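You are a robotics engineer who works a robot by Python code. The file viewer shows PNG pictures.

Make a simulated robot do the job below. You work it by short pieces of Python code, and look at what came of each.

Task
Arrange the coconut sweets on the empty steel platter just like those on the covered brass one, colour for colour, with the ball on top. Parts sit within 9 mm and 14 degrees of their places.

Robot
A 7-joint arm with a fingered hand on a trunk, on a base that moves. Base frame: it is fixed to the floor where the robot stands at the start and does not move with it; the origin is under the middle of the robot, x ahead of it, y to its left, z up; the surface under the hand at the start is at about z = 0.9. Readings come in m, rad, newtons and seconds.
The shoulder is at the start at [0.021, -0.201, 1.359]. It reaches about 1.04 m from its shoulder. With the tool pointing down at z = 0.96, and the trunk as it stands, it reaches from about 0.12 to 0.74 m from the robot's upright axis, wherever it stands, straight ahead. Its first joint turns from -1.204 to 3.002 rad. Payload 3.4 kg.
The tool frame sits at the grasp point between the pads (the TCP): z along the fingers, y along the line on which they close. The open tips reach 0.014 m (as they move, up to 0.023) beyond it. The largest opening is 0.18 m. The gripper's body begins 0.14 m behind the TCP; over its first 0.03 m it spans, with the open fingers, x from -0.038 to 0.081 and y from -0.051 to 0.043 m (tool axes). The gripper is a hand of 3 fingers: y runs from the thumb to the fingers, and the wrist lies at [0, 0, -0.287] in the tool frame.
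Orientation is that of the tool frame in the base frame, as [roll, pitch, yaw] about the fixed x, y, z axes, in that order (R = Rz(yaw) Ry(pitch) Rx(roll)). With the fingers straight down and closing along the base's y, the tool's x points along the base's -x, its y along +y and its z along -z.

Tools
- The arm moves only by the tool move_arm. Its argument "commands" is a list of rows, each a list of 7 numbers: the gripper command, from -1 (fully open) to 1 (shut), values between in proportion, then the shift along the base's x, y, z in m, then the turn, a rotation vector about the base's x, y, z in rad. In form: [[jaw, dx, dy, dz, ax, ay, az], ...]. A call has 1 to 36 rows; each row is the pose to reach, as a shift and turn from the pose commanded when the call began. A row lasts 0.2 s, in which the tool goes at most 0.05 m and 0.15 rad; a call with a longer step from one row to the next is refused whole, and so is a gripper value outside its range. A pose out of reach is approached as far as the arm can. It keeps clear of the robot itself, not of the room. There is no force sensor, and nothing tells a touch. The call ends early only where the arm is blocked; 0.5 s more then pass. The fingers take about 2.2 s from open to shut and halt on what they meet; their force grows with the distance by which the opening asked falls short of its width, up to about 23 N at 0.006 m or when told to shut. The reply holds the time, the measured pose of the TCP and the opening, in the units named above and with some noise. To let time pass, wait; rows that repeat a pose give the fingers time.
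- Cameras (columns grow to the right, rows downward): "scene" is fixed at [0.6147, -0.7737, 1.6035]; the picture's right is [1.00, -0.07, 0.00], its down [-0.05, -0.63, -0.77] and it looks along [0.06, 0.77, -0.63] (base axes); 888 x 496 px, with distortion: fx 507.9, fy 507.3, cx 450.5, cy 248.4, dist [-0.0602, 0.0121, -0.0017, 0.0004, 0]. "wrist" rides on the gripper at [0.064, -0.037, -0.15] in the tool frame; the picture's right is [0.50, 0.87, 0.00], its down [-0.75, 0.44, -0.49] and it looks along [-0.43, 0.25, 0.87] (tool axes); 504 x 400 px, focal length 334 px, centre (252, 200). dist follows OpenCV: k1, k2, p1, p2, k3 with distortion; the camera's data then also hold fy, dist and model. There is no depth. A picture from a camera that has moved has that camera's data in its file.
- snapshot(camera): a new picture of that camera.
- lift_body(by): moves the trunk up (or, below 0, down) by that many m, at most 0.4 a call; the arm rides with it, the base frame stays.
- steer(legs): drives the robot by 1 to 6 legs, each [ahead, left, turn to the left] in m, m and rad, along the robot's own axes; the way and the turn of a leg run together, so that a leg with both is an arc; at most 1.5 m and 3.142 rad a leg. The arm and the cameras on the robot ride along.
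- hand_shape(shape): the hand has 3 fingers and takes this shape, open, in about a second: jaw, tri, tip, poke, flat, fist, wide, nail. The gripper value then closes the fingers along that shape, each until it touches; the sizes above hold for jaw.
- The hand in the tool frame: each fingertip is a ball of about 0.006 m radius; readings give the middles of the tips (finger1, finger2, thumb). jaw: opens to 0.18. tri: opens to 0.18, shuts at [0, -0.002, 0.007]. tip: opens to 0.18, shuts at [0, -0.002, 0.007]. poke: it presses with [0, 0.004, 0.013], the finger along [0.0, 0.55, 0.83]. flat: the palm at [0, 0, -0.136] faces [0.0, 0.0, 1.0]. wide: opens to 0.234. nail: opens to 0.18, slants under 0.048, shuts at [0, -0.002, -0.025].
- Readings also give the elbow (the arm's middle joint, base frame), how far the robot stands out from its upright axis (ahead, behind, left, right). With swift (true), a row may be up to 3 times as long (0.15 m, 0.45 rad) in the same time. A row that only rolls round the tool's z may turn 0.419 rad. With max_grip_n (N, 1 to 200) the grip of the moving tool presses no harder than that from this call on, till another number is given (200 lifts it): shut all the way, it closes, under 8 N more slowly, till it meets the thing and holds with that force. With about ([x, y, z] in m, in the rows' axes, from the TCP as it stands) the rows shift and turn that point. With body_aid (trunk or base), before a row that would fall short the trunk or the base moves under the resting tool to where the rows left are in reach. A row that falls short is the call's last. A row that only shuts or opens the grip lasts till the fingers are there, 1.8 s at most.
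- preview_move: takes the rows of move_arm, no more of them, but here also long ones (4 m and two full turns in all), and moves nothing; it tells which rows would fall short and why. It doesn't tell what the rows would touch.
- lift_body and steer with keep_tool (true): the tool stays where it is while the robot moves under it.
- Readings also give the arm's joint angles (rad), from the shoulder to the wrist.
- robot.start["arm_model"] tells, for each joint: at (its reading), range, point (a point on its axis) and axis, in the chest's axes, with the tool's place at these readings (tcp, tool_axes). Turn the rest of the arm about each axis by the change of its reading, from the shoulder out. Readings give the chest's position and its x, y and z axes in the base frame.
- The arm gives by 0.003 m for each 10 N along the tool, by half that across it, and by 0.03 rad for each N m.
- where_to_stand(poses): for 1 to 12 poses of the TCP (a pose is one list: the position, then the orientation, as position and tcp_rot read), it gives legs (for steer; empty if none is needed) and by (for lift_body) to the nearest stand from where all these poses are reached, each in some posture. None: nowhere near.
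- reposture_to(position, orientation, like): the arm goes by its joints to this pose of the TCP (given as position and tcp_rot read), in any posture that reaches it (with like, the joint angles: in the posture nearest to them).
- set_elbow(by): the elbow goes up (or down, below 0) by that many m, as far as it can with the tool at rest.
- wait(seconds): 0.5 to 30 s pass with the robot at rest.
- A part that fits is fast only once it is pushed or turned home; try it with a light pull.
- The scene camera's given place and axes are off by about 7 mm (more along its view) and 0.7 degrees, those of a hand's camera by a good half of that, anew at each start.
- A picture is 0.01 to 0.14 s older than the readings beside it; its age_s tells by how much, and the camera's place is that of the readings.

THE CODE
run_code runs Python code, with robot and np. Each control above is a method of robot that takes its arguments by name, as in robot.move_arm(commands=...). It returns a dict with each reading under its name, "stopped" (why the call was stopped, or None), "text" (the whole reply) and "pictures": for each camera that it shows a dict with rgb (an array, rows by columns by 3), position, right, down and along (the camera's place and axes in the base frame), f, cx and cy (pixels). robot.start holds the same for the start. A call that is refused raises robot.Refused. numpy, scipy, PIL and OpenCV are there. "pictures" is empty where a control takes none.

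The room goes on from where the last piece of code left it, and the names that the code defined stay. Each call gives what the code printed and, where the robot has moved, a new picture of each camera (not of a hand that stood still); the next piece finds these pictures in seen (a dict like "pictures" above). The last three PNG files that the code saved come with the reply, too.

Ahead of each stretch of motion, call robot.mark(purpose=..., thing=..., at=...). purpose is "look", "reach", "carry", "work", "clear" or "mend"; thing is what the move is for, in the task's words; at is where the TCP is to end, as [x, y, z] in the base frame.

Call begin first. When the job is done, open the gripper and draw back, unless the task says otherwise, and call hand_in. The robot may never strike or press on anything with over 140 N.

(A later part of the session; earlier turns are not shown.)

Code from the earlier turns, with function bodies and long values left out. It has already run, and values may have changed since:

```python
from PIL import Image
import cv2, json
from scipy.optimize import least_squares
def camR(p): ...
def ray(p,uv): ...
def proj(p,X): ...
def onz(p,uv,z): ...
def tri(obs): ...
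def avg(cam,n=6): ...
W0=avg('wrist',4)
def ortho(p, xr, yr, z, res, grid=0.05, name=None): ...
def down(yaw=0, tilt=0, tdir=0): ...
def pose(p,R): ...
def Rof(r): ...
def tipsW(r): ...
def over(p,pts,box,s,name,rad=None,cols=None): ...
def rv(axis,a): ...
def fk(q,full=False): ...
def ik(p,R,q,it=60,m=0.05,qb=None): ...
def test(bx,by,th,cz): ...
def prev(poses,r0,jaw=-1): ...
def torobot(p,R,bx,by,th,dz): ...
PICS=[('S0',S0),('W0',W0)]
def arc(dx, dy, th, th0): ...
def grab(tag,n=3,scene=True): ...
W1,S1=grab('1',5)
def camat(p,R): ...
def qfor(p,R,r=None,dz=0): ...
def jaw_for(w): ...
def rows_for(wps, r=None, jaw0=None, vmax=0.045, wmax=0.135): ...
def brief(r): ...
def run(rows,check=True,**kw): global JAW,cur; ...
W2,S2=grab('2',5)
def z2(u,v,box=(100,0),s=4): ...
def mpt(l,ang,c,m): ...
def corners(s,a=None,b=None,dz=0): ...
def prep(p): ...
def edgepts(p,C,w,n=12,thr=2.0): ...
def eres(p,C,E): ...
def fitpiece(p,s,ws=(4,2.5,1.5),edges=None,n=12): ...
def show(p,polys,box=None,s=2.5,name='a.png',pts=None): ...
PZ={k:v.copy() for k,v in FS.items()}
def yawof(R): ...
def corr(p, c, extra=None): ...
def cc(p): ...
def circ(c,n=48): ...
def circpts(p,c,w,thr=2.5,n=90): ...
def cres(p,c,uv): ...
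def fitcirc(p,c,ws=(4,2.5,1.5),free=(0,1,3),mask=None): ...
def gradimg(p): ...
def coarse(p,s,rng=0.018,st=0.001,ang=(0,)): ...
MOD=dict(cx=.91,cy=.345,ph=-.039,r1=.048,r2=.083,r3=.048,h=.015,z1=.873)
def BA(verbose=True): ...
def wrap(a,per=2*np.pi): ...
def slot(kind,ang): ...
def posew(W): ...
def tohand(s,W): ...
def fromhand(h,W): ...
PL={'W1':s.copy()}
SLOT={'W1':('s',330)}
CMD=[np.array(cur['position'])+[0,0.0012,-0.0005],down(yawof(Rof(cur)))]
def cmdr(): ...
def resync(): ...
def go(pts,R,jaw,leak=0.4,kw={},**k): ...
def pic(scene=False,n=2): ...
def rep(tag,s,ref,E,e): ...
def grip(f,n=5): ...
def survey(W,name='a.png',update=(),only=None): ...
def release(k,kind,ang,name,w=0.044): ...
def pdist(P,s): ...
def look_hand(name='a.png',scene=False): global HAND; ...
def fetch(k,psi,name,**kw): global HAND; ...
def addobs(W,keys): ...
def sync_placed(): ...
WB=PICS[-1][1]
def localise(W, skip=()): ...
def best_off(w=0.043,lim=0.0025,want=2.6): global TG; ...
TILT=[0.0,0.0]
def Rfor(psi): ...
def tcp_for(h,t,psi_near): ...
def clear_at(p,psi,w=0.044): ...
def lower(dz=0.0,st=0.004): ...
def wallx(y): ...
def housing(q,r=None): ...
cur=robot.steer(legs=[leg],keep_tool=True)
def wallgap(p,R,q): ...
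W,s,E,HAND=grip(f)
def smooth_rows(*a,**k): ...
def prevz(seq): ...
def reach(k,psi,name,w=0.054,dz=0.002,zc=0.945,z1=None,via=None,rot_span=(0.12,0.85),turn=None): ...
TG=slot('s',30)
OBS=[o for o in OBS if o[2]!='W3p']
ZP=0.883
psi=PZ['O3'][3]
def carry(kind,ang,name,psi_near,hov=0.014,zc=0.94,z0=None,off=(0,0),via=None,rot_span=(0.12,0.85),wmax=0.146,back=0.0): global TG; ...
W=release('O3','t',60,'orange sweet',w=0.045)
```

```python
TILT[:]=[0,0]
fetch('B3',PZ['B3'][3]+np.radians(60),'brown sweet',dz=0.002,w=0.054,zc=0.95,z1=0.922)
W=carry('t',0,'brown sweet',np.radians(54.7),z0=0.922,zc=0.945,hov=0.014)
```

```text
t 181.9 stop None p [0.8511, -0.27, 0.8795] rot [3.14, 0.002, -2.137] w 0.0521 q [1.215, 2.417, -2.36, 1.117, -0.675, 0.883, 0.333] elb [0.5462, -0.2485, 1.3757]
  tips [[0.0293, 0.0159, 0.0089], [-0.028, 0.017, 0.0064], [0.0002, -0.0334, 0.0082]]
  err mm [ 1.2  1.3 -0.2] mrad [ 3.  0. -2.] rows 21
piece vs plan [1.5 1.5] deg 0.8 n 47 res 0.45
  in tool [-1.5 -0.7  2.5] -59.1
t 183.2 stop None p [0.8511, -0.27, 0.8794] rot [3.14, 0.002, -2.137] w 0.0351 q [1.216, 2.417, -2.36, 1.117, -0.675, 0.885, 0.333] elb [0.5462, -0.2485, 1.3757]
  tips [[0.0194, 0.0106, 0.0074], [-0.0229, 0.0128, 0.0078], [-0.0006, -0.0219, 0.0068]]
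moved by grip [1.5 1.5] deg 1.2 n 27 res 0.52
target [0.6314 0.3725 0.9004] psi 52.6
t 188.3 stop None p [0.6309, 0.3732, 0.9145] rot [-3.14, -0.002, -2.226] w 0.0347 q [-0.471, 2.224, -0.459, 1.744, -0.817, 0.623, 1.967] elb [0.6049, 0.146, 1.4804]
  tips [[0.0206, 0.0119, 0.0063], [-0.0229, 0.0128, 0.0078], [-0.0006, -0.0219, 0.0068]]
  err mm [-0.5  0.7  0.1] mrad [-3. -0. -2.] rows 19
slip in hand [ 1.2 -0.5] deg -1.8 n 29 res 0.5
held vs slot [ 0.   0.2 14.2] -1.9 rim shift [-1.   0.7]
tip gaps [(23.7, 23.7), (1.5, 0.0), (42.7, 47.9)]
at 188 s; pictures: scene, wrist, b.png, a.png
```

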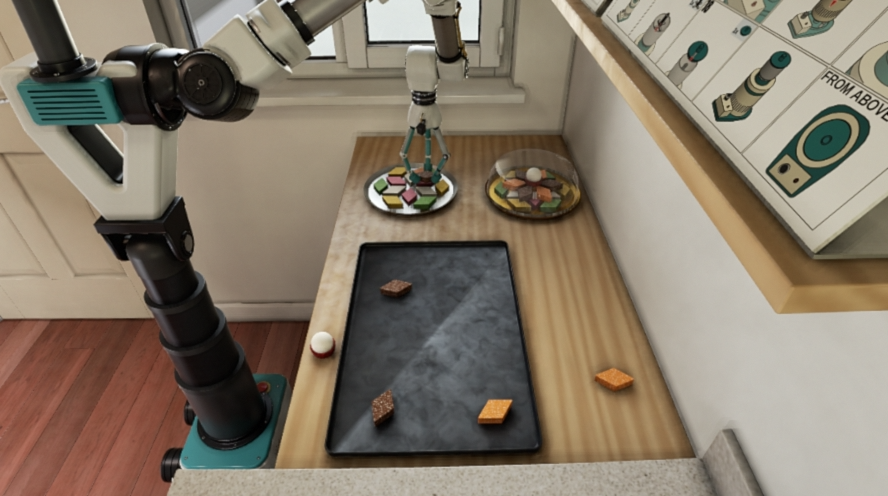

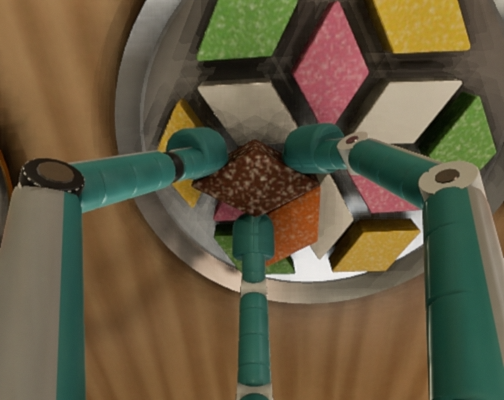

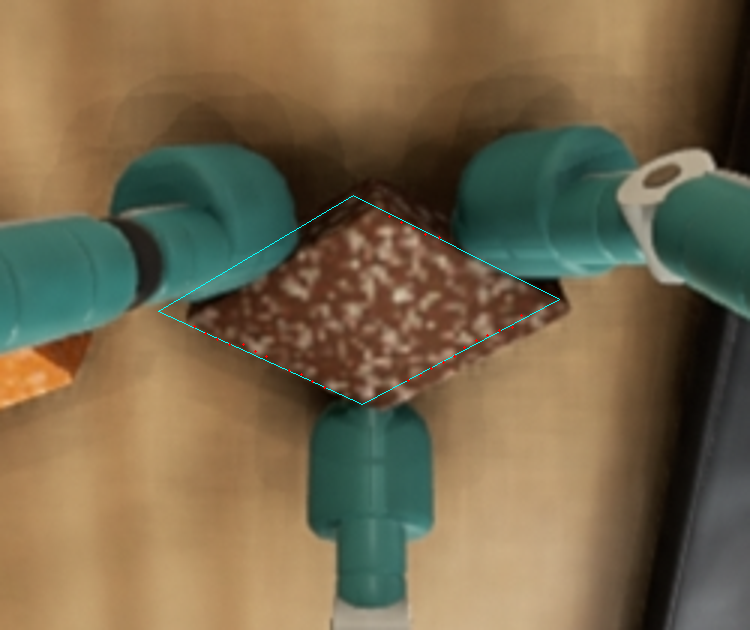

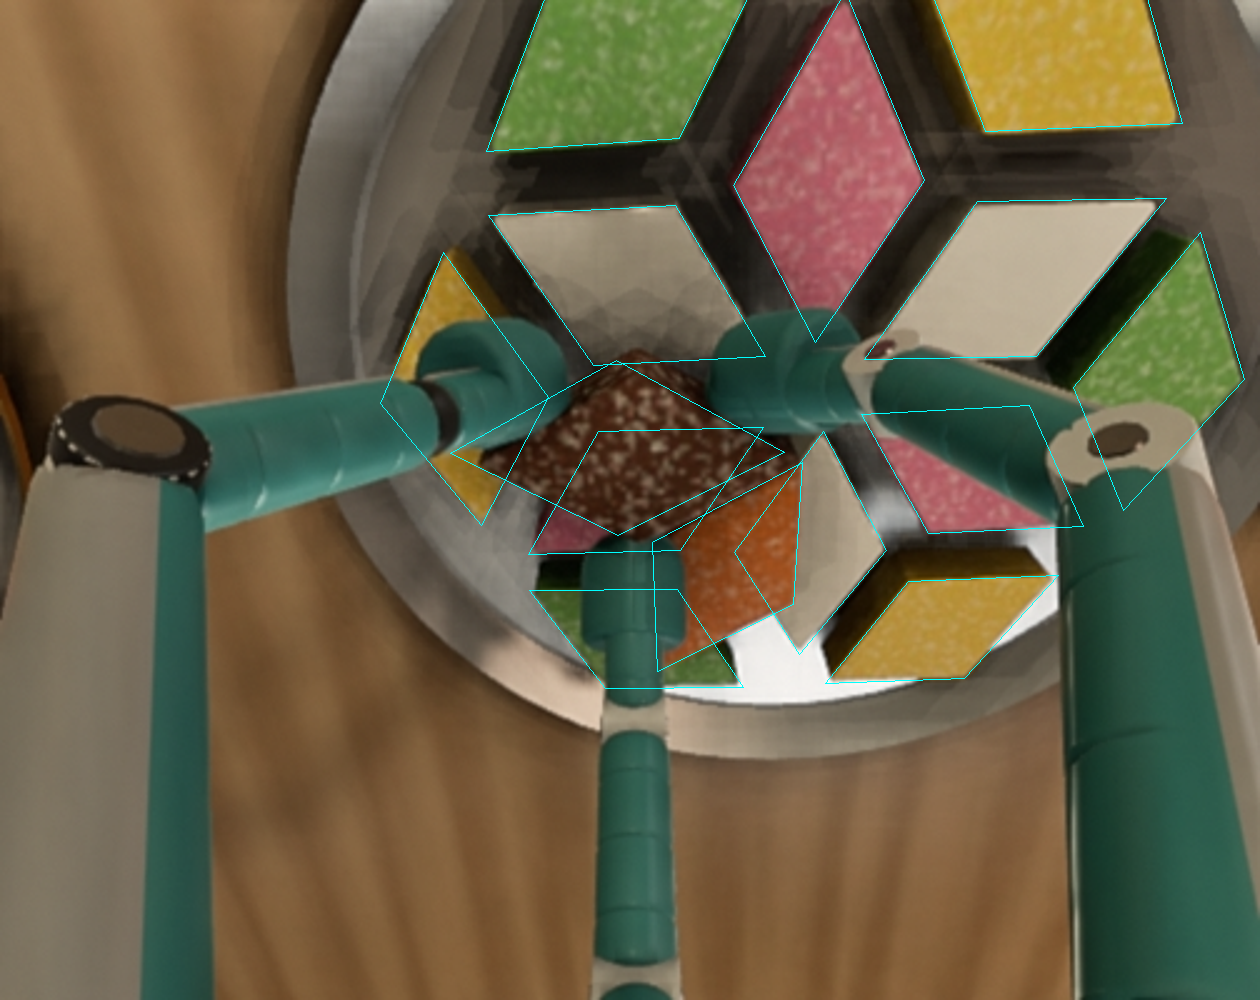

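```python
def despeck(p):
    q={k:v for k,v in p.items() if k not in('lab','gx','gy','teal')}
    q['rgb']=cv2.morphologyEx(p['rgb'],cv2.MORPH_OPEN,cv2.getStructuringElement(cv2.MORPH_ELLIPSE,(7,7)))
    prep(q);q['teal']=prep(p)['teal'];return q
_fp=fitpiece;BROWN=[False]
def fitbrown(c,s,rng=0.006):
    q=despeck(c);s0=coarse(q,s,rng,0.0005,ang=(-4,-2,0,2,4));return _fp(q,s0,(2.5,1.8,1.5))
Wg=PICS[-2][1];Wh=PICS[-1][1]
ims=[]
for Wx in(Wg,Wh):
    c=cc(Wx);s,E,e=fitbrown(c,fromhand(HAND,Wx));h=tohand(s,Wx);print((1000*h[:3]).round(1),np.degrees(wrap(h[3],np.pi)).round(1),len(E),round(e,2))
    ims.append(show(c,[corners(s)],(170,120,340,240),6,None,E[:,1:]))
    if Wx is Wg: hg=h
    else: hh=h
print('old',(1000*HAND[:3]).round(1),np.degrees(wrap(HAND[3],np.pi)).round(1))
im=Image.new('RGB',(1020,1440));im.paste(ims[0],(0,0));im.paste(ims[1],(0,720));im.save('a.png')
```

```text
[-3.6  2.2  2.4] -58.1 29 0.28
[-3.6  3.6  2.4] -59.4 34 0.26
old [-3.9 -2.4  2.4] -59.7
at 188 s; pictures: a.png
```

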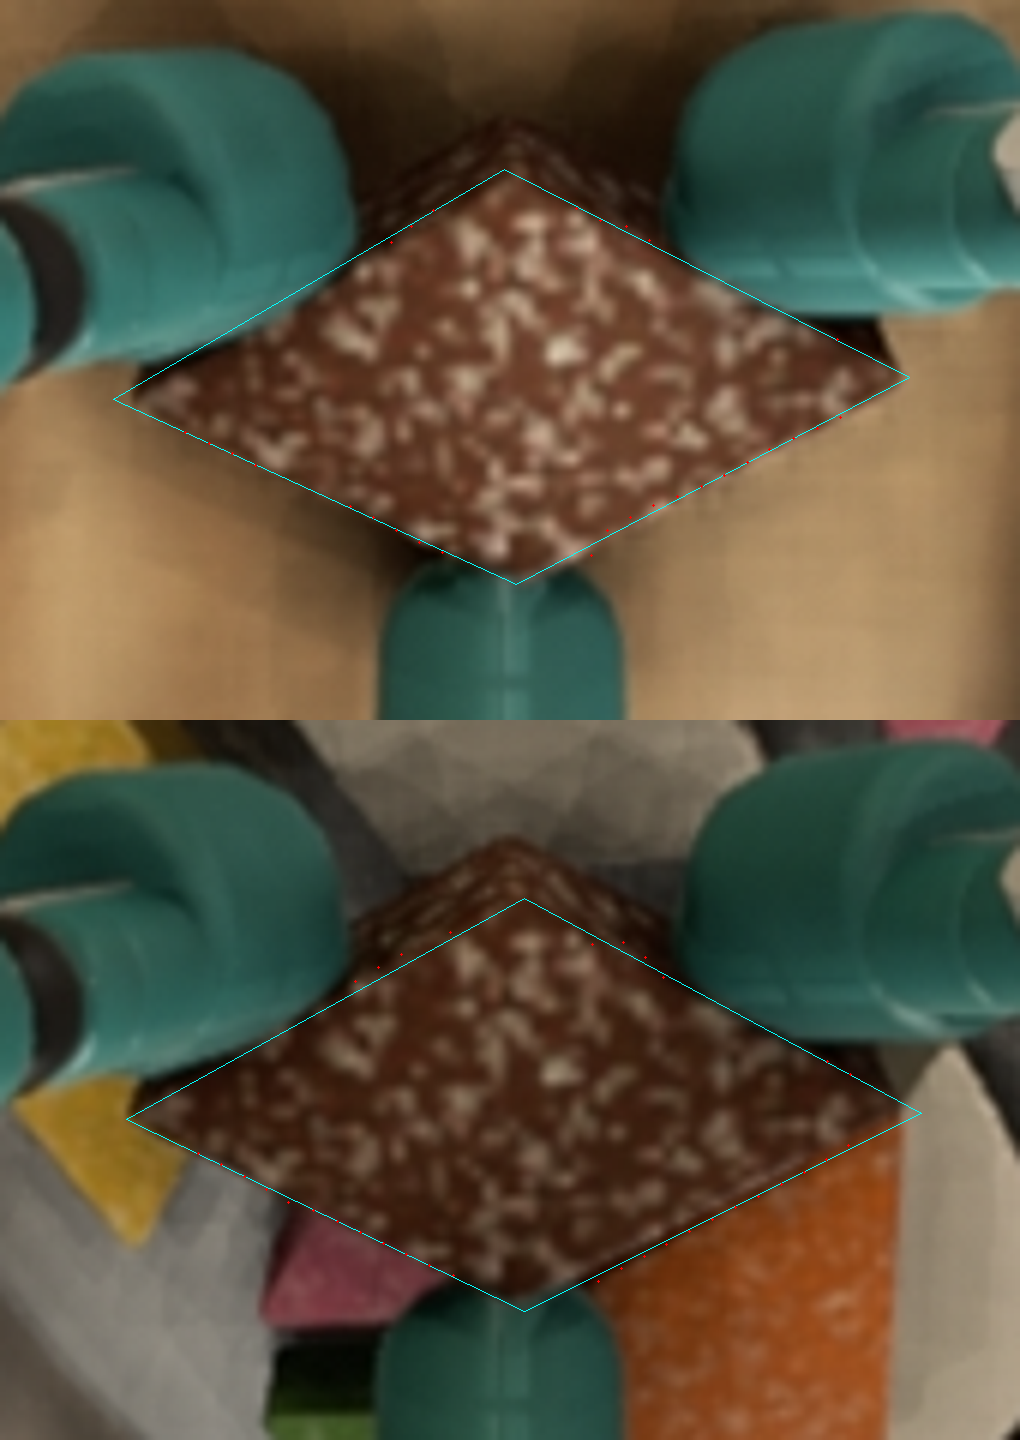

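```python
OBS=[o for o in OBS if not(o[2]=='B3' and o[0] is PICS[-3][1])]
HAND=np.r_[-0.0035,0.0024,hg[2],hg[3]+np.radians(-1.0)]
def fitpiece(p,s,ws=(4,2.5,1.5),edges=None,n=12,brown=False):
    if brown: return fitbrown(p,s,0.004)
    return _fp(p,s,ws,edges,n)
def survey(W,name='a.png',update=(),only=None):
    c,d=localise(W);polys=[];pts=[];out=[]
    for k,v in PL.items():
        if only and k not in only: continue
        f,E,e=fitpiece(c,v,(3,2,1.5),brown=k[0]=='B');T=slot(*SLOT[k]);cnt=np.bincount(E[:,0].astype(int),minlength=4)
        ok=len(E)>=14 and e<0.6 and (cnt[0]+cnt[2]>=4) and (cnt[1]+cnt[3]>=4)
        if ok:
            out.append('%s off slot %s %.1fdeg (moved %.1f)'%(k,(1000*(f-T)[:2]).round(1),np.degrees(wrap(f[3]-T[3],np.pi)),1000*np.linalg.norm((f-v)[:2])))
            if k in update: PL[k]=f
            if SLOT[k][0]=='t': polys.append(corners(f));pts.append(E[:,1:])
    print('\n'.join(out))
    if name: show(c,polys,name=name,pts=np.vstack(pts) if pts else None)
p,psi=tcp_for(HAND,TG,yawof(Rof(cur)));print(p,clear_at(p,psi))
best_off(w=0.044,lim=0.0015,want=3.0)
lower(0.0,st=0.003)
W=release('B3','t',0,'brown sweet',w=0.043)
```

```text
[0.63436798 0.37041679 0.90037129] [(27.4, 27.3), (5.9, 4.7), (46.8, 52.1)]
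aim off 0.0 0.0 gaps [[27.4, 27.3], [5.9, 4.7], [46.8, 52.1]]
t 189.2 stop None p [0.6343, 0.3702, 0.9012] rot [3.141, -0.003, -2.206] w 0.0347 q [-0.503, 2.203, -0.449, 1.728, -0.827, 0.609, 1.944] elb [0.6118, 0.1473, 1.4737]
  tips [[0.0206, 0.0119, 0.0063], [-0.0229, 0.0128, 0.0078], [-0.0006, -0.0219, 0.0068]]
  err mm [-0.1 -0.2  0.8] mrad [-2.  2. -3.] rows 3
t 190.4 stop None p [0.6344, 0.3701, 0.9012] rot [3.141, -0.003, -2.206] w 0.0419 q [-0.503, 2.203, -0.449, 1.728, -0.827, 0.607, 1.946] elb [0.6118, 0.1473, 1.4737]
  tips [[0.0233, 0.0137, 0.0065], [-0.025, 0.0142, 0.0072], [0.0003, -0.0268, 0.0073]]
W1 off slot [ 1.9 -3.2] 2.3deg (moved 0.6)
P1 off slot [1.  0.4] -0.4deg (moved 0.2)
W2 off slot [ 0.3 -0.3] -0.8deg (moved 0.5)
P3 off slot [ 0.  -0.9] 1.1deg (moved 0.4)
Y2 off slot [ 0.6 -1.9] 0.1deg (moved 0.2)
G2 off slot [ 1.8 -2.6] 1.3deg (moved 0.1)
Y1 off slot [2.3 1.3] 1.0deg (moved 0.3)
W3 off slot [-1.5 -2.1] -0.9deg (moved 0.2)
P2 off slot [1.9 1.5] 0.4deg (moved 0.5)
G3 off slot [3.5 1.1] -1.7deg (moved 0.2)
Y3 off slot [ 2.2 -1.5] -0.1deg (moved 0.5)
O3 off slot [-0.9  0.4] 0.3deg (moved 0.4)
B3 off slot [-1.2 -0.5] -0.5deg (moved 0.5)
at 191 s; pictures: scene, wrist, a.png
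```

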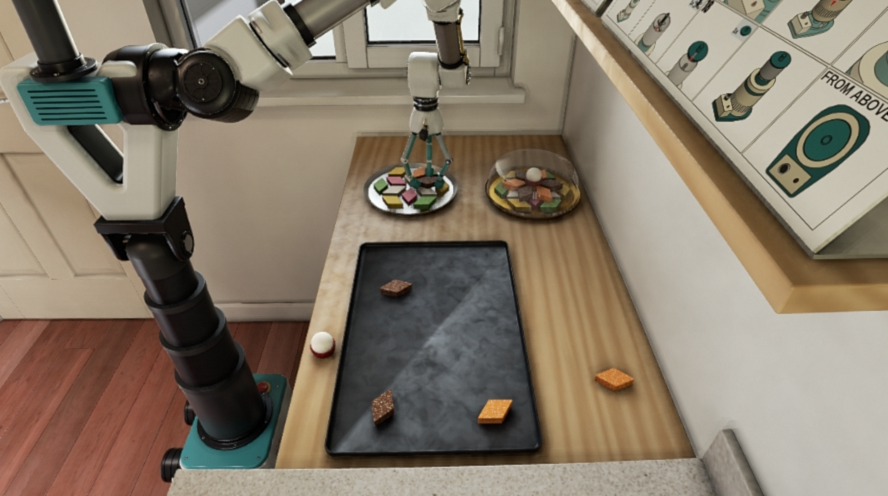

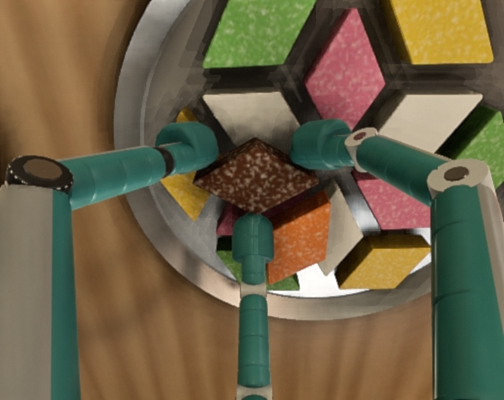

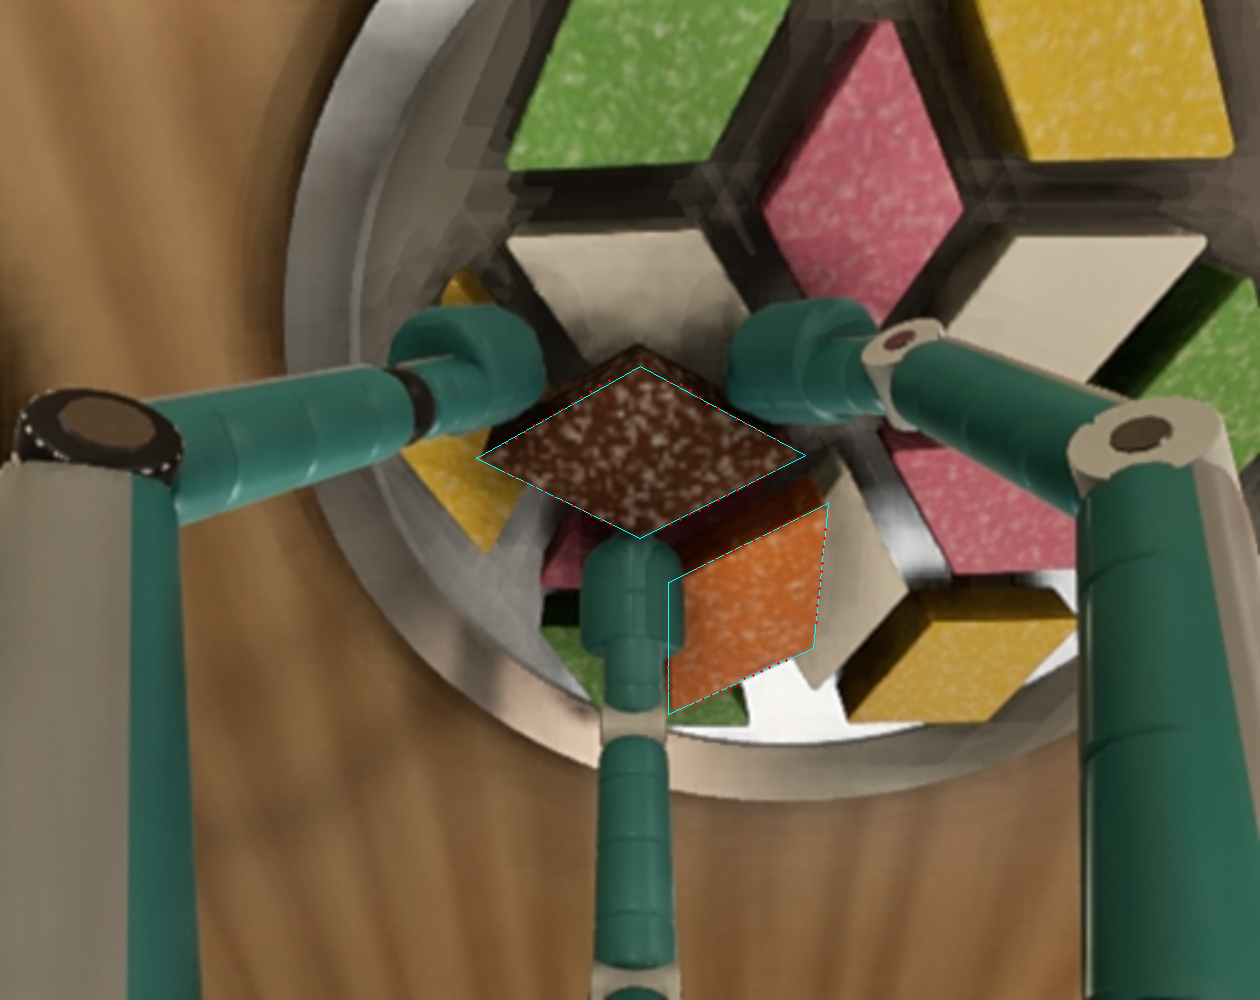

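```python
TILT[:]=[np.radians(5),np.radians(-30)]
PZ['O2'][:2]+=[0.0008,0.001]
psi=PZ['O2'][3];print(PZ['O2'],qfor(PZ['O2'][:3],Rfor(psi)))
fetch('O2',psi,'orange sweet',dz=0.0025,w=0.054,zc=0.95,z1=0.916,rot_span=(0.08,0.8))
print(wallgap(cur['position'],Rof(cur),cur['joint angles']),tipsW(cur)[:,2].round(4))
W=carry('t',300,'orange sweet',np.radians(114.7),z0=0.917,zc=0.945,hov=0.014,back=0.006)
```

```text
[ 0.93574761 -0.26256396  0.87765617 -0.20309939] (array([ 1.33,  2.19, -2.52,  0.77, -0.53,  0.94,  1.48]), np.float64(0.0), array([ 0.6 , -0.2 ,  1.33]))
t 195.1 stop None p [0.9361, -0.265, 0.8798] rot [-3.097, 0.074, 2.942] w 0.052 q [1.216, 2.185, -2.545, 0.848, -0.391, 0.885, 1.436] elb [0.6015, -0.1863, 1.3529]
  tips [[0.0299, 0.0164, 0.0068], [-0.0276, 0.017, 0.0063], [-0.0003, -0.0329, 0.008]]
  err mm [ 0.8 -2.8 -0.3] mrad [-1.  2.  2.] rows 20
piece vs plan [ 1.5 -0. ] deg -0.2 n 48 res 0.32
  in tool [-0.7  1.7  2.7] -0.2
t 196.1 stop None p [0.9354, -0.265, 0.8788] rot [-3.097, 0.074, 2.942] w 0.0359 q [1.218, 2.185, -2.545, 0.848, -0.393, 0.885, 1.438] elb [0.6015, -0.1863, 1.3529]
  tips [[0.0214, 0.0125, 0.0069], [-0.0225, 0.0128, 0.007], [-0.0002, -0.0242, 0.0073]]
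moved by grip [ 0.  -1.9] deg 1.2 n 42 res 0.26
(np.float64(0.055), array([ 0.917, -0.248,  1.165])) [0.8698 0.8729 0.8726]
target [0.6085 0.3344 0.8997] psi 113.7
t 201.5 stop None p [0.6077, 0.3333, 0.9128] rot [-3.099, 0.075, -1.155] w 0.0371 q [0.394, 1.826, -0.857, 1.895, -1.504, 0.976, 1.276] elb [0.6626, 0.0044, 1.3758]
  tips [[0.0212, 0.012, 0.0066], [-0.022, 0.0115, 0.0067], [-0.0002, -0.0242, 0.0073]]
  err mm [-0.8 -1.1 -0.9] mrad [-1.  1.  1.] rows 23
slip in hand [0.8 1.3] deg 0.5 n 41 res 0.24
held vs slot [ 1.1  1.1 14.8] 0.6 rim shift [-0.3 -1.4]
tip gaps [(45.9, 49.3), (23.2, 23.0), (5.1, 3.8)]
at 202 s; pictures: scene, wrist, b.png, a.png
```

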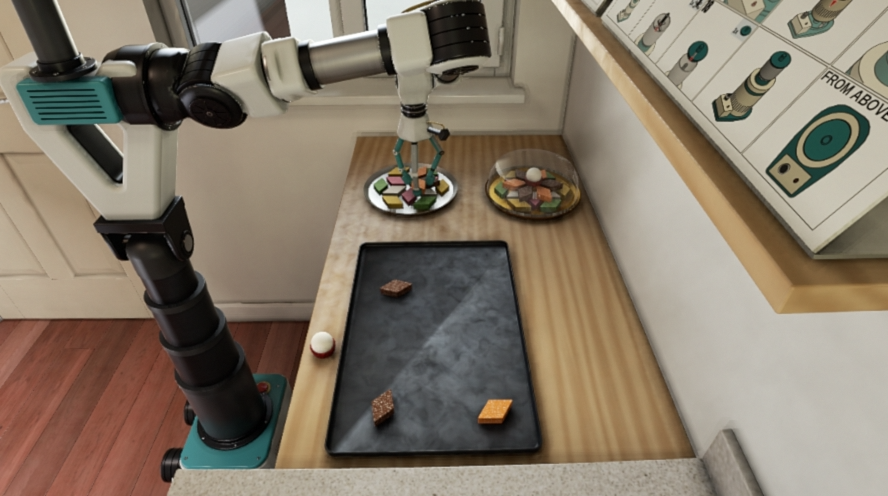

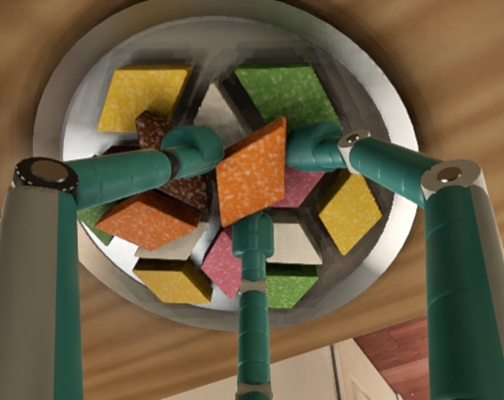

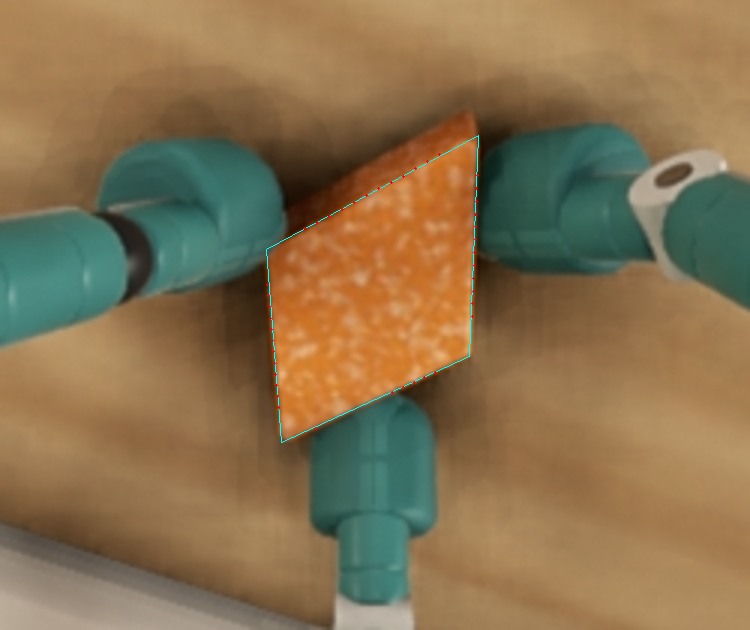

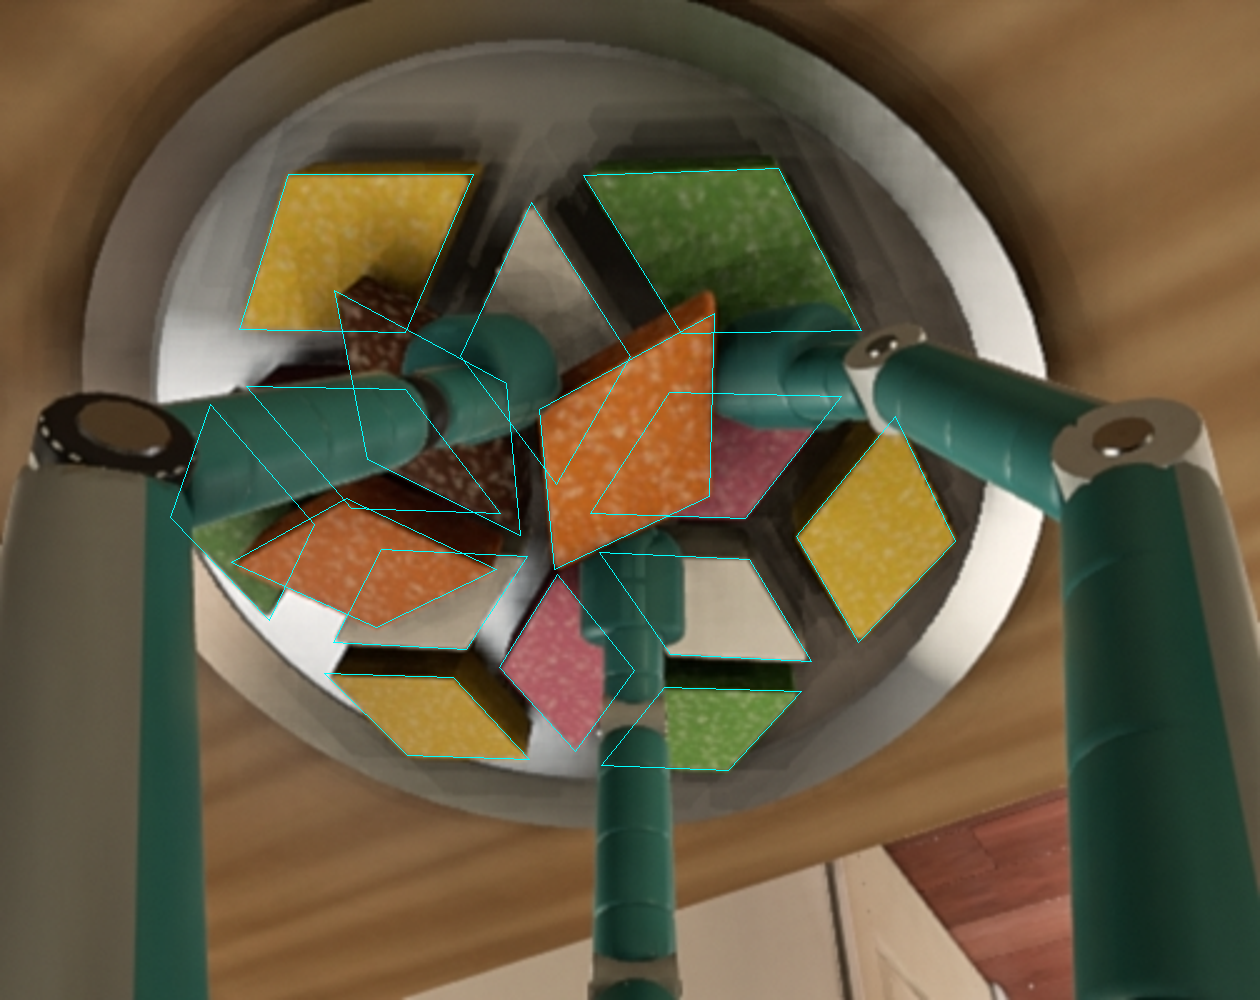

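```python
lower(0.0,st=0.003)
W=look_hand(None)
W=release('O2','t',300,'orange sweet',w=0.044)
im=Image.new('RGB',(1400,1300))
im.paste(Image.fromarray(WB['rgb']).crop((370,10,504,145)).resize((670,675),Image.BICUBIC),(0,0))
im.paste(Image.fromarray(W0['rgb']).crop((420,165,487,225)).resize((670,600),Image.BICUBIC),(700,0))
im.paste(Image.fromarray(S1['rgb']).crop((300,322,344,364)).resize((616,588),Image.BICUBIC),(0,700))
im.paste(Image.fromarray(W2['rgb']).crop((200,85,275,155)).resize((675,630),Image.BICUBIC),(700,660))
im.save('b.png')
```

```text
t 202.6 stop None p [0.6073, 0.3336, 0.9009] rot [-3.102, 0.074, -1.161] w 0.0371 q [0.382, 1.806, -0.867, 1.887, -1.524, 0.96, 1.29] elb [0.667, 0.0065, 1.3684]
  tips [[0.0212, 0.012, 0.0066], [-0.022, 0.0115, 0.0067], [-0.0002, -0.0242, 0.0073]]
  err mm [-0.4  0.5  1.2] mrad [-3.  3.  4.] rows 3
slip in hand [-0.  -0.1] deg 0.0 n 39 res 0.27
held vs slot [ 0.2 -0.2  1.4] 0.1 rim shift [-1.   0.1]
tip gaps [(45.9, 49.2), (23.1, 22.9), (5.1, 3.7)]
t 203.7 stop None p [0.6077, 0.3338, 0.9009] rot [-3.102, 0.074, -1.161] w 0.0432 q [0.382, 1.806, -0.867, 1.885, -1.524, 0.96, 1.288] elb [0.667, 0.0065, 1.3684]
  tips [[0.0244, 0.0136, 0.0061], [-0.0249, 0.0139, 0.0067], [-0.0005, -0.0288, 0.0068]]
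W1 off slot [ 2.9 -2.7] -1.0deg (moved 1.0)
P1 off slot [1.  1.1] -1.7deg (moved 0.7)
W2 off slot [ 0.2 -0.2] -1.0deg (moved 0.7)
P3 off slot [-0.2 -0.6] 1.3deg (moved 0.0)
G1 off slot [1.6 1. ] 0.6deg (moved 0.4)
Y2 off slot [ 0.7 -1.9] -0.4deg (moved 0.2)
G2 off slot [ 1.7 -3. ] 2.7deg (moved 0.4)
Y1 off slot [2.6 1.5] 0.5deg (moved 0.1)
W3 off slot [-1.2 -1.4] -1.1deg (moved 0.9)
G3 off slot [3.6 1.4] -1.1deg (moved 0.1)
Y3 off slot [ 2.1 -1.4] -0.2deg (moved 0.4)
O3 off slot [-1.   0.7] 0.6deg (moved 0.7)
B3 off slot [-1.7 -0.7] 0.0deg (moved 0.6)
O2 off slot [0.8 0.3] 0.2deg (moved 1.3)
at 204 s; pictures: scene, wrist, a.png, b.png
```

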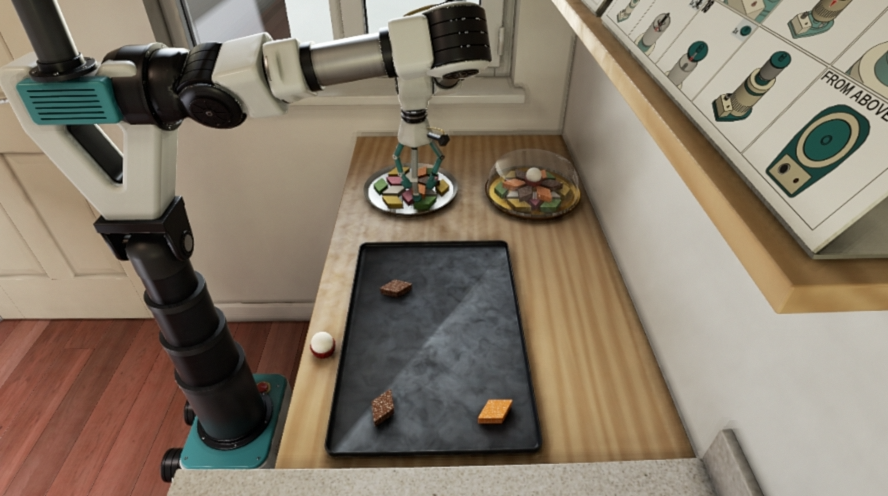

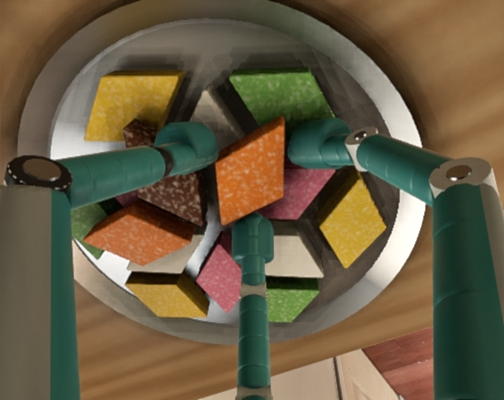

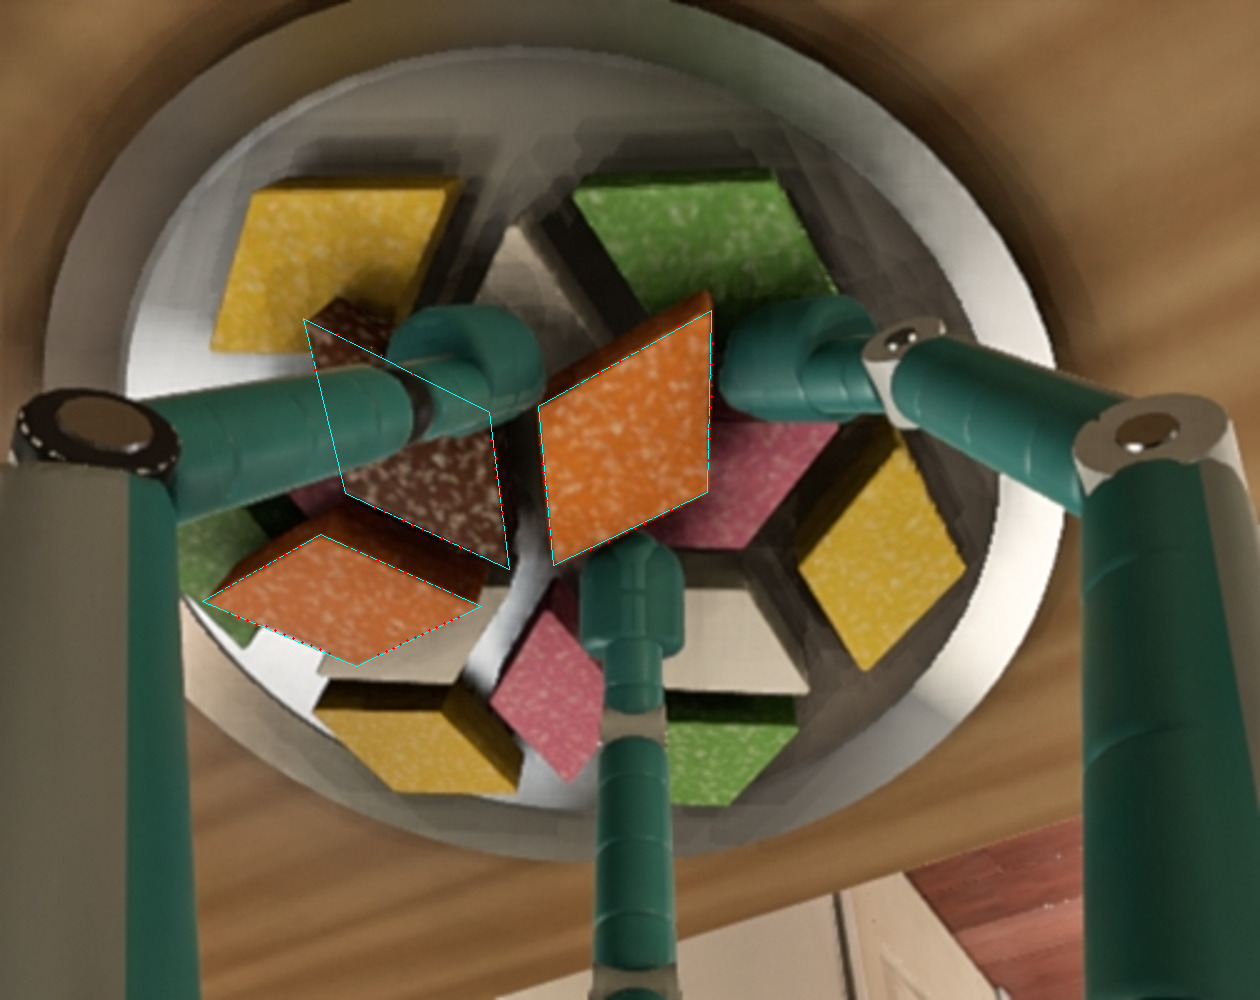

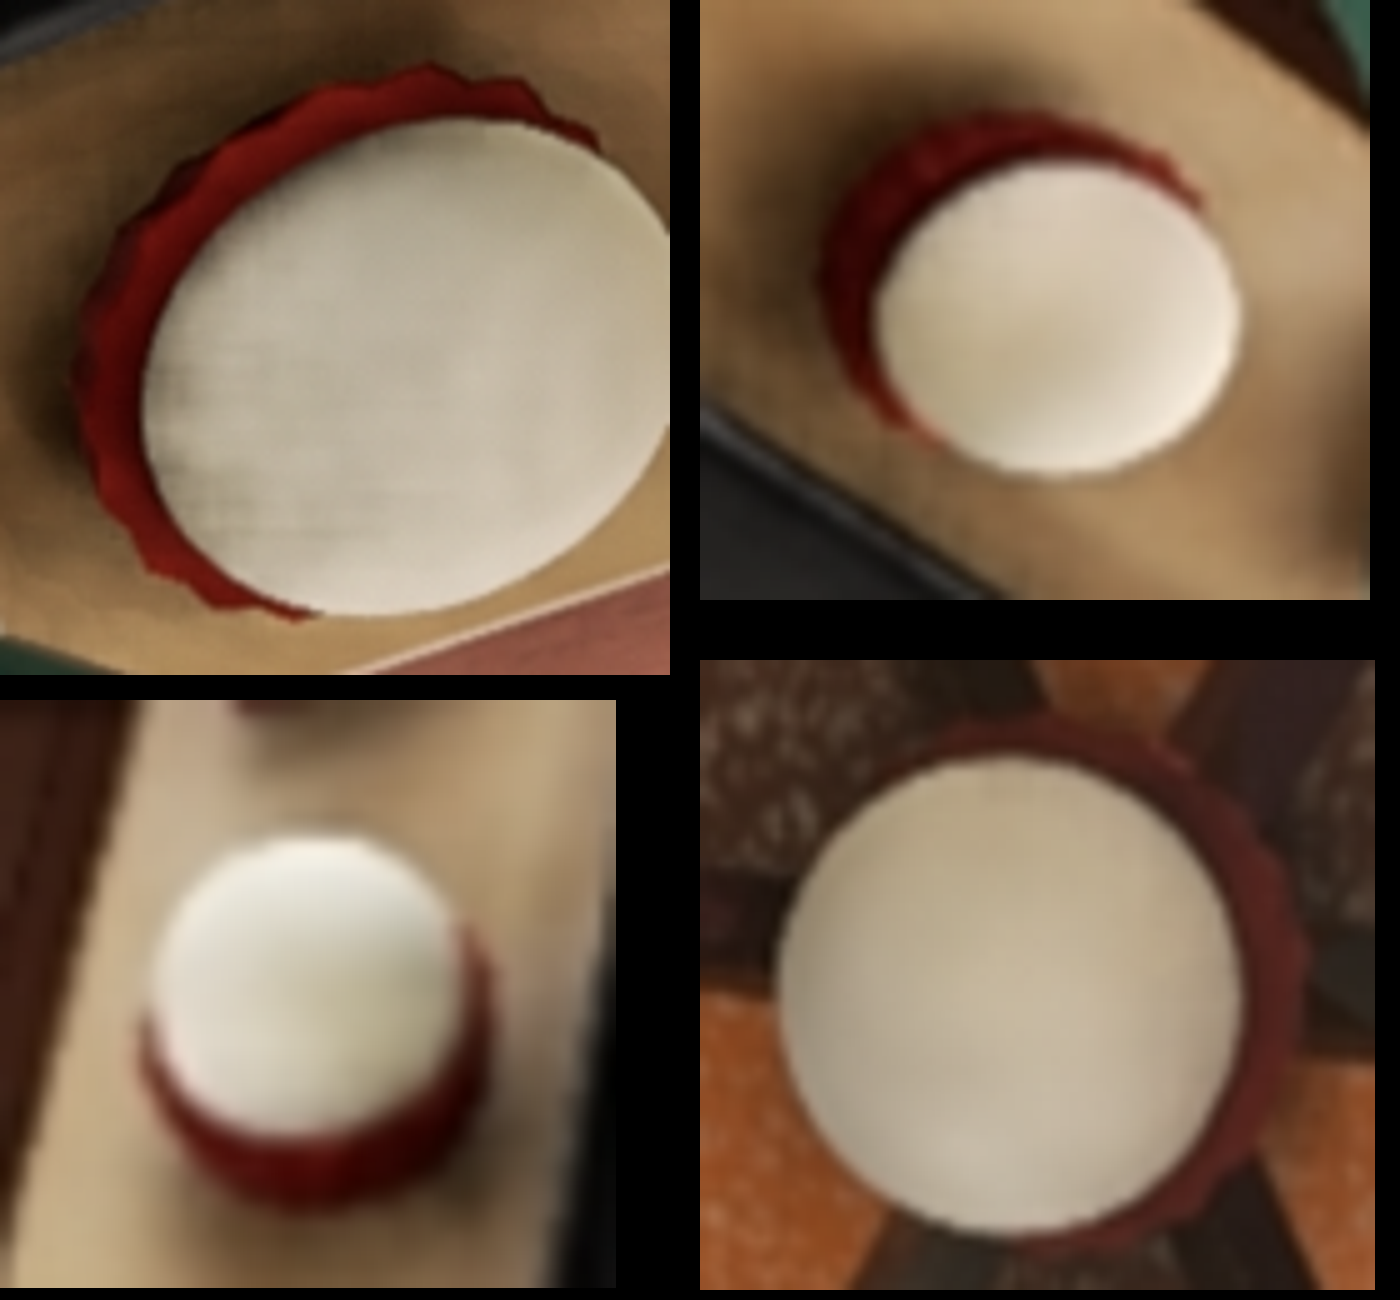

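```python
def zz(P,box,s,off=(0,0)): return (np.array(P,float)-off)/s+np.array(box)-.5
sil=[(cc(WB),zz([(141,400),(165,305),(240,205),(340,140),(460,117),(560,135),(630,185),(660,440),(600,520),(500,585),(380,615),(270,600),(190,540),(152,470)],(370,10),5)),
(cc(W0),zz([(875,315),(900,240),(970,180),(1060,160),(1150,180),(1215,235),(1242,315),(1215,400),(1140,460),(1050,478),(960,455),(895,395)],(420,165),10,(700,0))),
(cc(S1),zz([(150,985),(190,885),(310,832),(420,880),(460,980),(415,1095),(290,1140),(190,1090)],(300,322),14,(0,700)))]
def sres(x,sil): return np.concatenate([np.linalg.norm(np.cross(ray(c,u),x[:3]-c['position']),axis=1)-x[3] for c,u in sil])
r=least_squares(sres,[0.42,-0.155,0.885,0.02],args=(sil,));BALL=r.x;print('ball',BALL.round(4),np.std(r.fun))
cp=zz([(430,64),(520,78),(330,85),(225,150),(130,225),(82,450),(145,570),(220,608),(300,620),(597,135)],(370,10),5)
r=least_squares(lambda x:np.linalg.norm(onz(cc(WB),cp,x[0])[:,:2]-BALL[:2],axis=1)-x[1],[0.877,0.023]);print('cup top z,r',r.x.round(4),np.std(r.fun))
ms=[(cc(W2),zz([(778,990),(840,830),(1010,753),(1180,830),(1243,990),(1180,1165),(1010,1238),(840,1160)],(200,85),9,(700,660)))]
r=least_squares(lambda x:sres(np.r_[x,BALL[3]],ms),[0.908,0.342,0.92]);print('model ball',r.x.round(4),MOD['cx'],MOD['cy'])
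TILT[:]=[0,0]
robot.mark(purpose='reach',thing='brown sweet',at=[float(PZ['B2'][0]),float(PZ['B2'][1]),0.884])
p0=CMD[0]
go([np.r_[p0[:2],0.955],(0.625,0.24,0.955)],down(np.radians(135)),jaw_for(0.054),v0=0.008,v1=0.015,acc=0.011,rad=0.025,rot_span=(0.25,1),jaw_span=(0.3,0.9))
bx,by,th=cur['robot x, y, heading']
leg=arc(-0.045-bx,0.0-by,1.2-th,th);print(leg)
cur=robot.steer(legs=[leg]);print(cur['text']);resync()
```

```text
ball [ 0.4193 -0.1542  0.8835  0.0203] 0.00044126260375553606
cup top z,r [0.8753 0.0242] 0.0004831191065067107
model ball [0.9075 0.3412 0.9215] 0.9080564714017445 0.34249289742609357
t 206.0 stop None p [0.6248, 0.2404, 0.9553] rot [-3.141, 0.0, -0.787] w 0.0522 q [0.515, 2.08, -1.084, 2.009, -1.335, 0.937, 0.724] elb [0.6343, -0.0514, 1.4492]
  tips [[0.0282, 0.0154, 0.0072], [-0.0273, 0.0164, 0.007], [-0.0001, -0.0331, 0.0073]]
  err mm [-0.2  0.4  0.3] mrad [ 0. -0. -2.] rows 6
[-0.034579692466918596, 0.12195664767807284, -0.32699999999999996]
time_s: 208.1
position: [0.5442, 0.0467, 0.9563]
tcp_rot: [3.141, 0.001, -1.112]
gripper_width: 0.0522
shape: jaw
fingertips: [[0.0282, 0.0154, 0.0072], [-0.0273, 0.0164, 0.007], [-0.0001, -0.0331, 0.0073]]
joint angles: [0.513, 2.079, -1.08, 2.009, -1.337, 0.939, 0.726]
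elbow: [0.4566, -0.2321, 1.4521]
trunk travel left (down, up): [-0.406, 0.136]
robot x, y, heading: [-0.0395, -0.0011, 1.201]
stands out: [0.316, 0.283, 0.267, 0.654]
chest position: [-0.0328, 0.0038, 1.3005]
chest axes: [[0.36, 0.9329, -0.0137], [-0.9329, 0.3601, 0.006], [0.0105, 0.0106, 0.9999]]
at 208 s; pictures: scene, wrist
```

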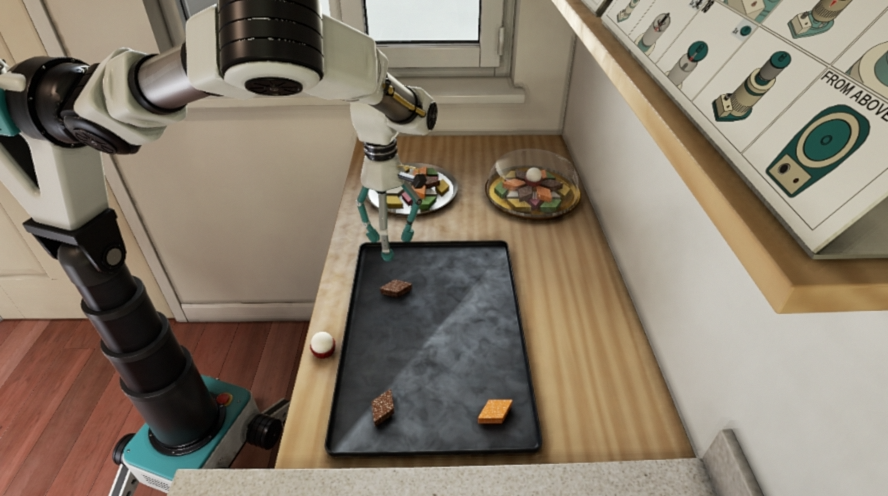

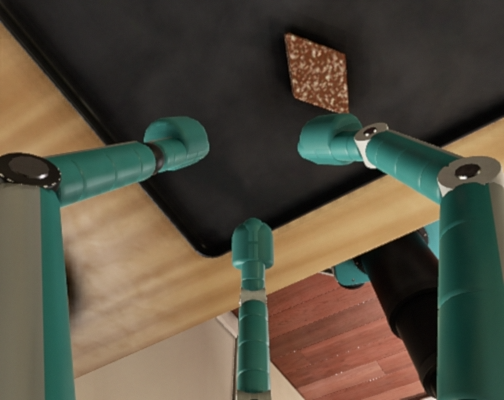

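```python
def fitpiece(p,s,ws=(4,2.5,1.5),edges=None,n=12,brown=None):
    if BROWN[0] if brown is None else brown: return fitbrown(p,s,0.004)
    return _fp(p,s,ws,edges,n)
def reach(k,psi,name,w=0.054,dz=0.002,zc=0.945,z1=None,via=None,rot_span=(0.12,0.85),turn=None,lift=True):
    s=PZ[k];R=Rfor(psi)
    p=np.array([s[0],s[1],s[2]+dz-0.007])-0.007*R[:,2]
    robot.mark(purpose='reach',thing=name,at=list(map(float,p)))
    p0=CMD[0];pts=([np.r_[p0[:2],zc]] if lift else [])+(via or [])+[np.r_[p[:2],z1 or min(zc,0.94)],p]
    go(pts,R,jaw_for(w),v0=0.008,v1=0.006,acc=0.011,rad=0.025,rot_span=rot_span,jaw_span=(0.2,0.7),turn=turn,wmax=0.146)
    W=pic();c=cc(W);f,E,e=fitpiece(c,s if BROWN[0] else coarse(c,s,0.004),(3,2,1.5));rep('piece vs plan',f,s,E,e)
    h=tohand(f,W);print('  in tool',(1000*h[:3]).round(1),np.degrees(h[3]).round(1))
    return W,f,E,h
def fetch(k,psi,name,**kw):
    global HAND
    BROWN[0]=k[0]=='B'
    W,f,E,h=reach(k,psi,name,**kw)
    assert np.linalg.norm(h[:2])<0.0045 and len(E)>24
    W,s,E,HAND=grip(f)
    show(cc(W),[corners(s)],(130,80,380,290),3,name='b.png',pts=E[:,1:])
    assert 0.032<cur['gripper_width']<0.043
def look_hand(name='a.png'):
    global HAND
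    W=pic()
    c=cc(W);s0=fromhand(HAND,W);s,E,e=fitpiece(c,s0,(4,3,2,1.5));rep('slip in hand',s,s0,E,e)
    if e<0.6 and len(E)>14: HAND=tohand((s+s0)/2 if BROWN[0] else s,W)
    c,d=localise(W);s2=fromhand(HAND,W);s2[:2]-=d
    print('held vs slot',(1000*(s2-TG)[:3]).round(1),np.degrees(wrap(s2[3]-TG[3],np.pi)).round(1),'rim shift',(1000*d).round(1))
    p,psi=tcp_for(HAND,TG,yawof(Rof(cur)));print('tip gaps',clear_at(p,psi))
    if name: show(c,[corners(s2)]+[corners(v) for k,v in PL.items() if SLOT[k][0]=='t'],name=name)
    return W
W=pic();f,E,e=fitbrown(cc(W),PZ['B2'],0.004);rep('B2',f,PZ['B2'],E,e)
if e<0.5 and len(E)>24: PZ['B2']=(f+PZ['B2'])/2
fetch('B2',PZ['B2'][3]+np.radians(120),'brown sweet',dz=0.002,w=0.054,z1=0.925,lift=False,rot_span=(0,0.65))
W=carry('t',240,'brown sweet',np.radians(174.7),z0=0.93,zc=0.945,hov=0.014)
```

```text
B2 [0.7 1. ] deg 0.9 n 47 res 0.94
t 209.8 stop None p [0.5528, -0.0109, 0.8835] rot [-3.14, -0.002, -0.899] w 0.0522 q [0.531, 2.051, -1.339, 1.962, -1.391, 0.733, 0.426] elb [0.4614, -0.2387, 1.4366]
  tips [[0.0282, 0.0154, 0.0072], [-0.0273, 0.0164, 0.007], [-0.0001, -0.0331, 0.0073]]
  err mm [-0.1 -1.7 -0.6] mrad [-1. -2.  4.] rows 5
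piece vs plan [-0.5 -0.4] deg 0.2 n 47 res 0.54
  in tool [-2.4  0.   2.1] -119.8
t 211.0 stop None p [0.5528, -0.0107, 0.8836] rot [-3.138, -0.002, -0.899] w 0.0364 q [0.531, 2.051, -1.339, 1.962, -1.393, 0.733, 0.426] elb [0.4614, -0.2387, 1.4366]
  tips [[0.021, 0.0119, 0.0067], [-0.0217, 0.0118, 0.0073], [0.0004, -0.0236, 0.0069]]
moved by grip [-0.4 -1.3] deg -0.6 n 32 res 0.22
target [0.5621 0.3418 0.9002] psi 175.1
t 214.7 stop None p [0.563, 0.3422, 0.9146] rot [-3.138, 0.002, -0.085] w 0.0364 q [0.836, 1.08, -0.728, 1.415, -1.923, 1.663, -0.11] elb [0.5224, -0.013, 1.1832]
  tips [[0.022, 0.0125, 0.0072], [-0.0212, 0.0125, 0.007], [0.0001, -0.0233, 0.0068]]
  err mm [0.9 0.4 0.4] mrad [ 4.  2. -0.] rows 12
slip in hand [ 0.6 -0.4] deg 0.1 n 35 res 0.17
held vs slot [ 2.1  0.6 14.7] 0.0 rim shift [-0.2 -0. ]
tip gaps [(1.5, -0.3), (44.6, 47.6), (23.4, 23.4)]
at 215 s; pictures: scene, wrist, b.png, a.png
```

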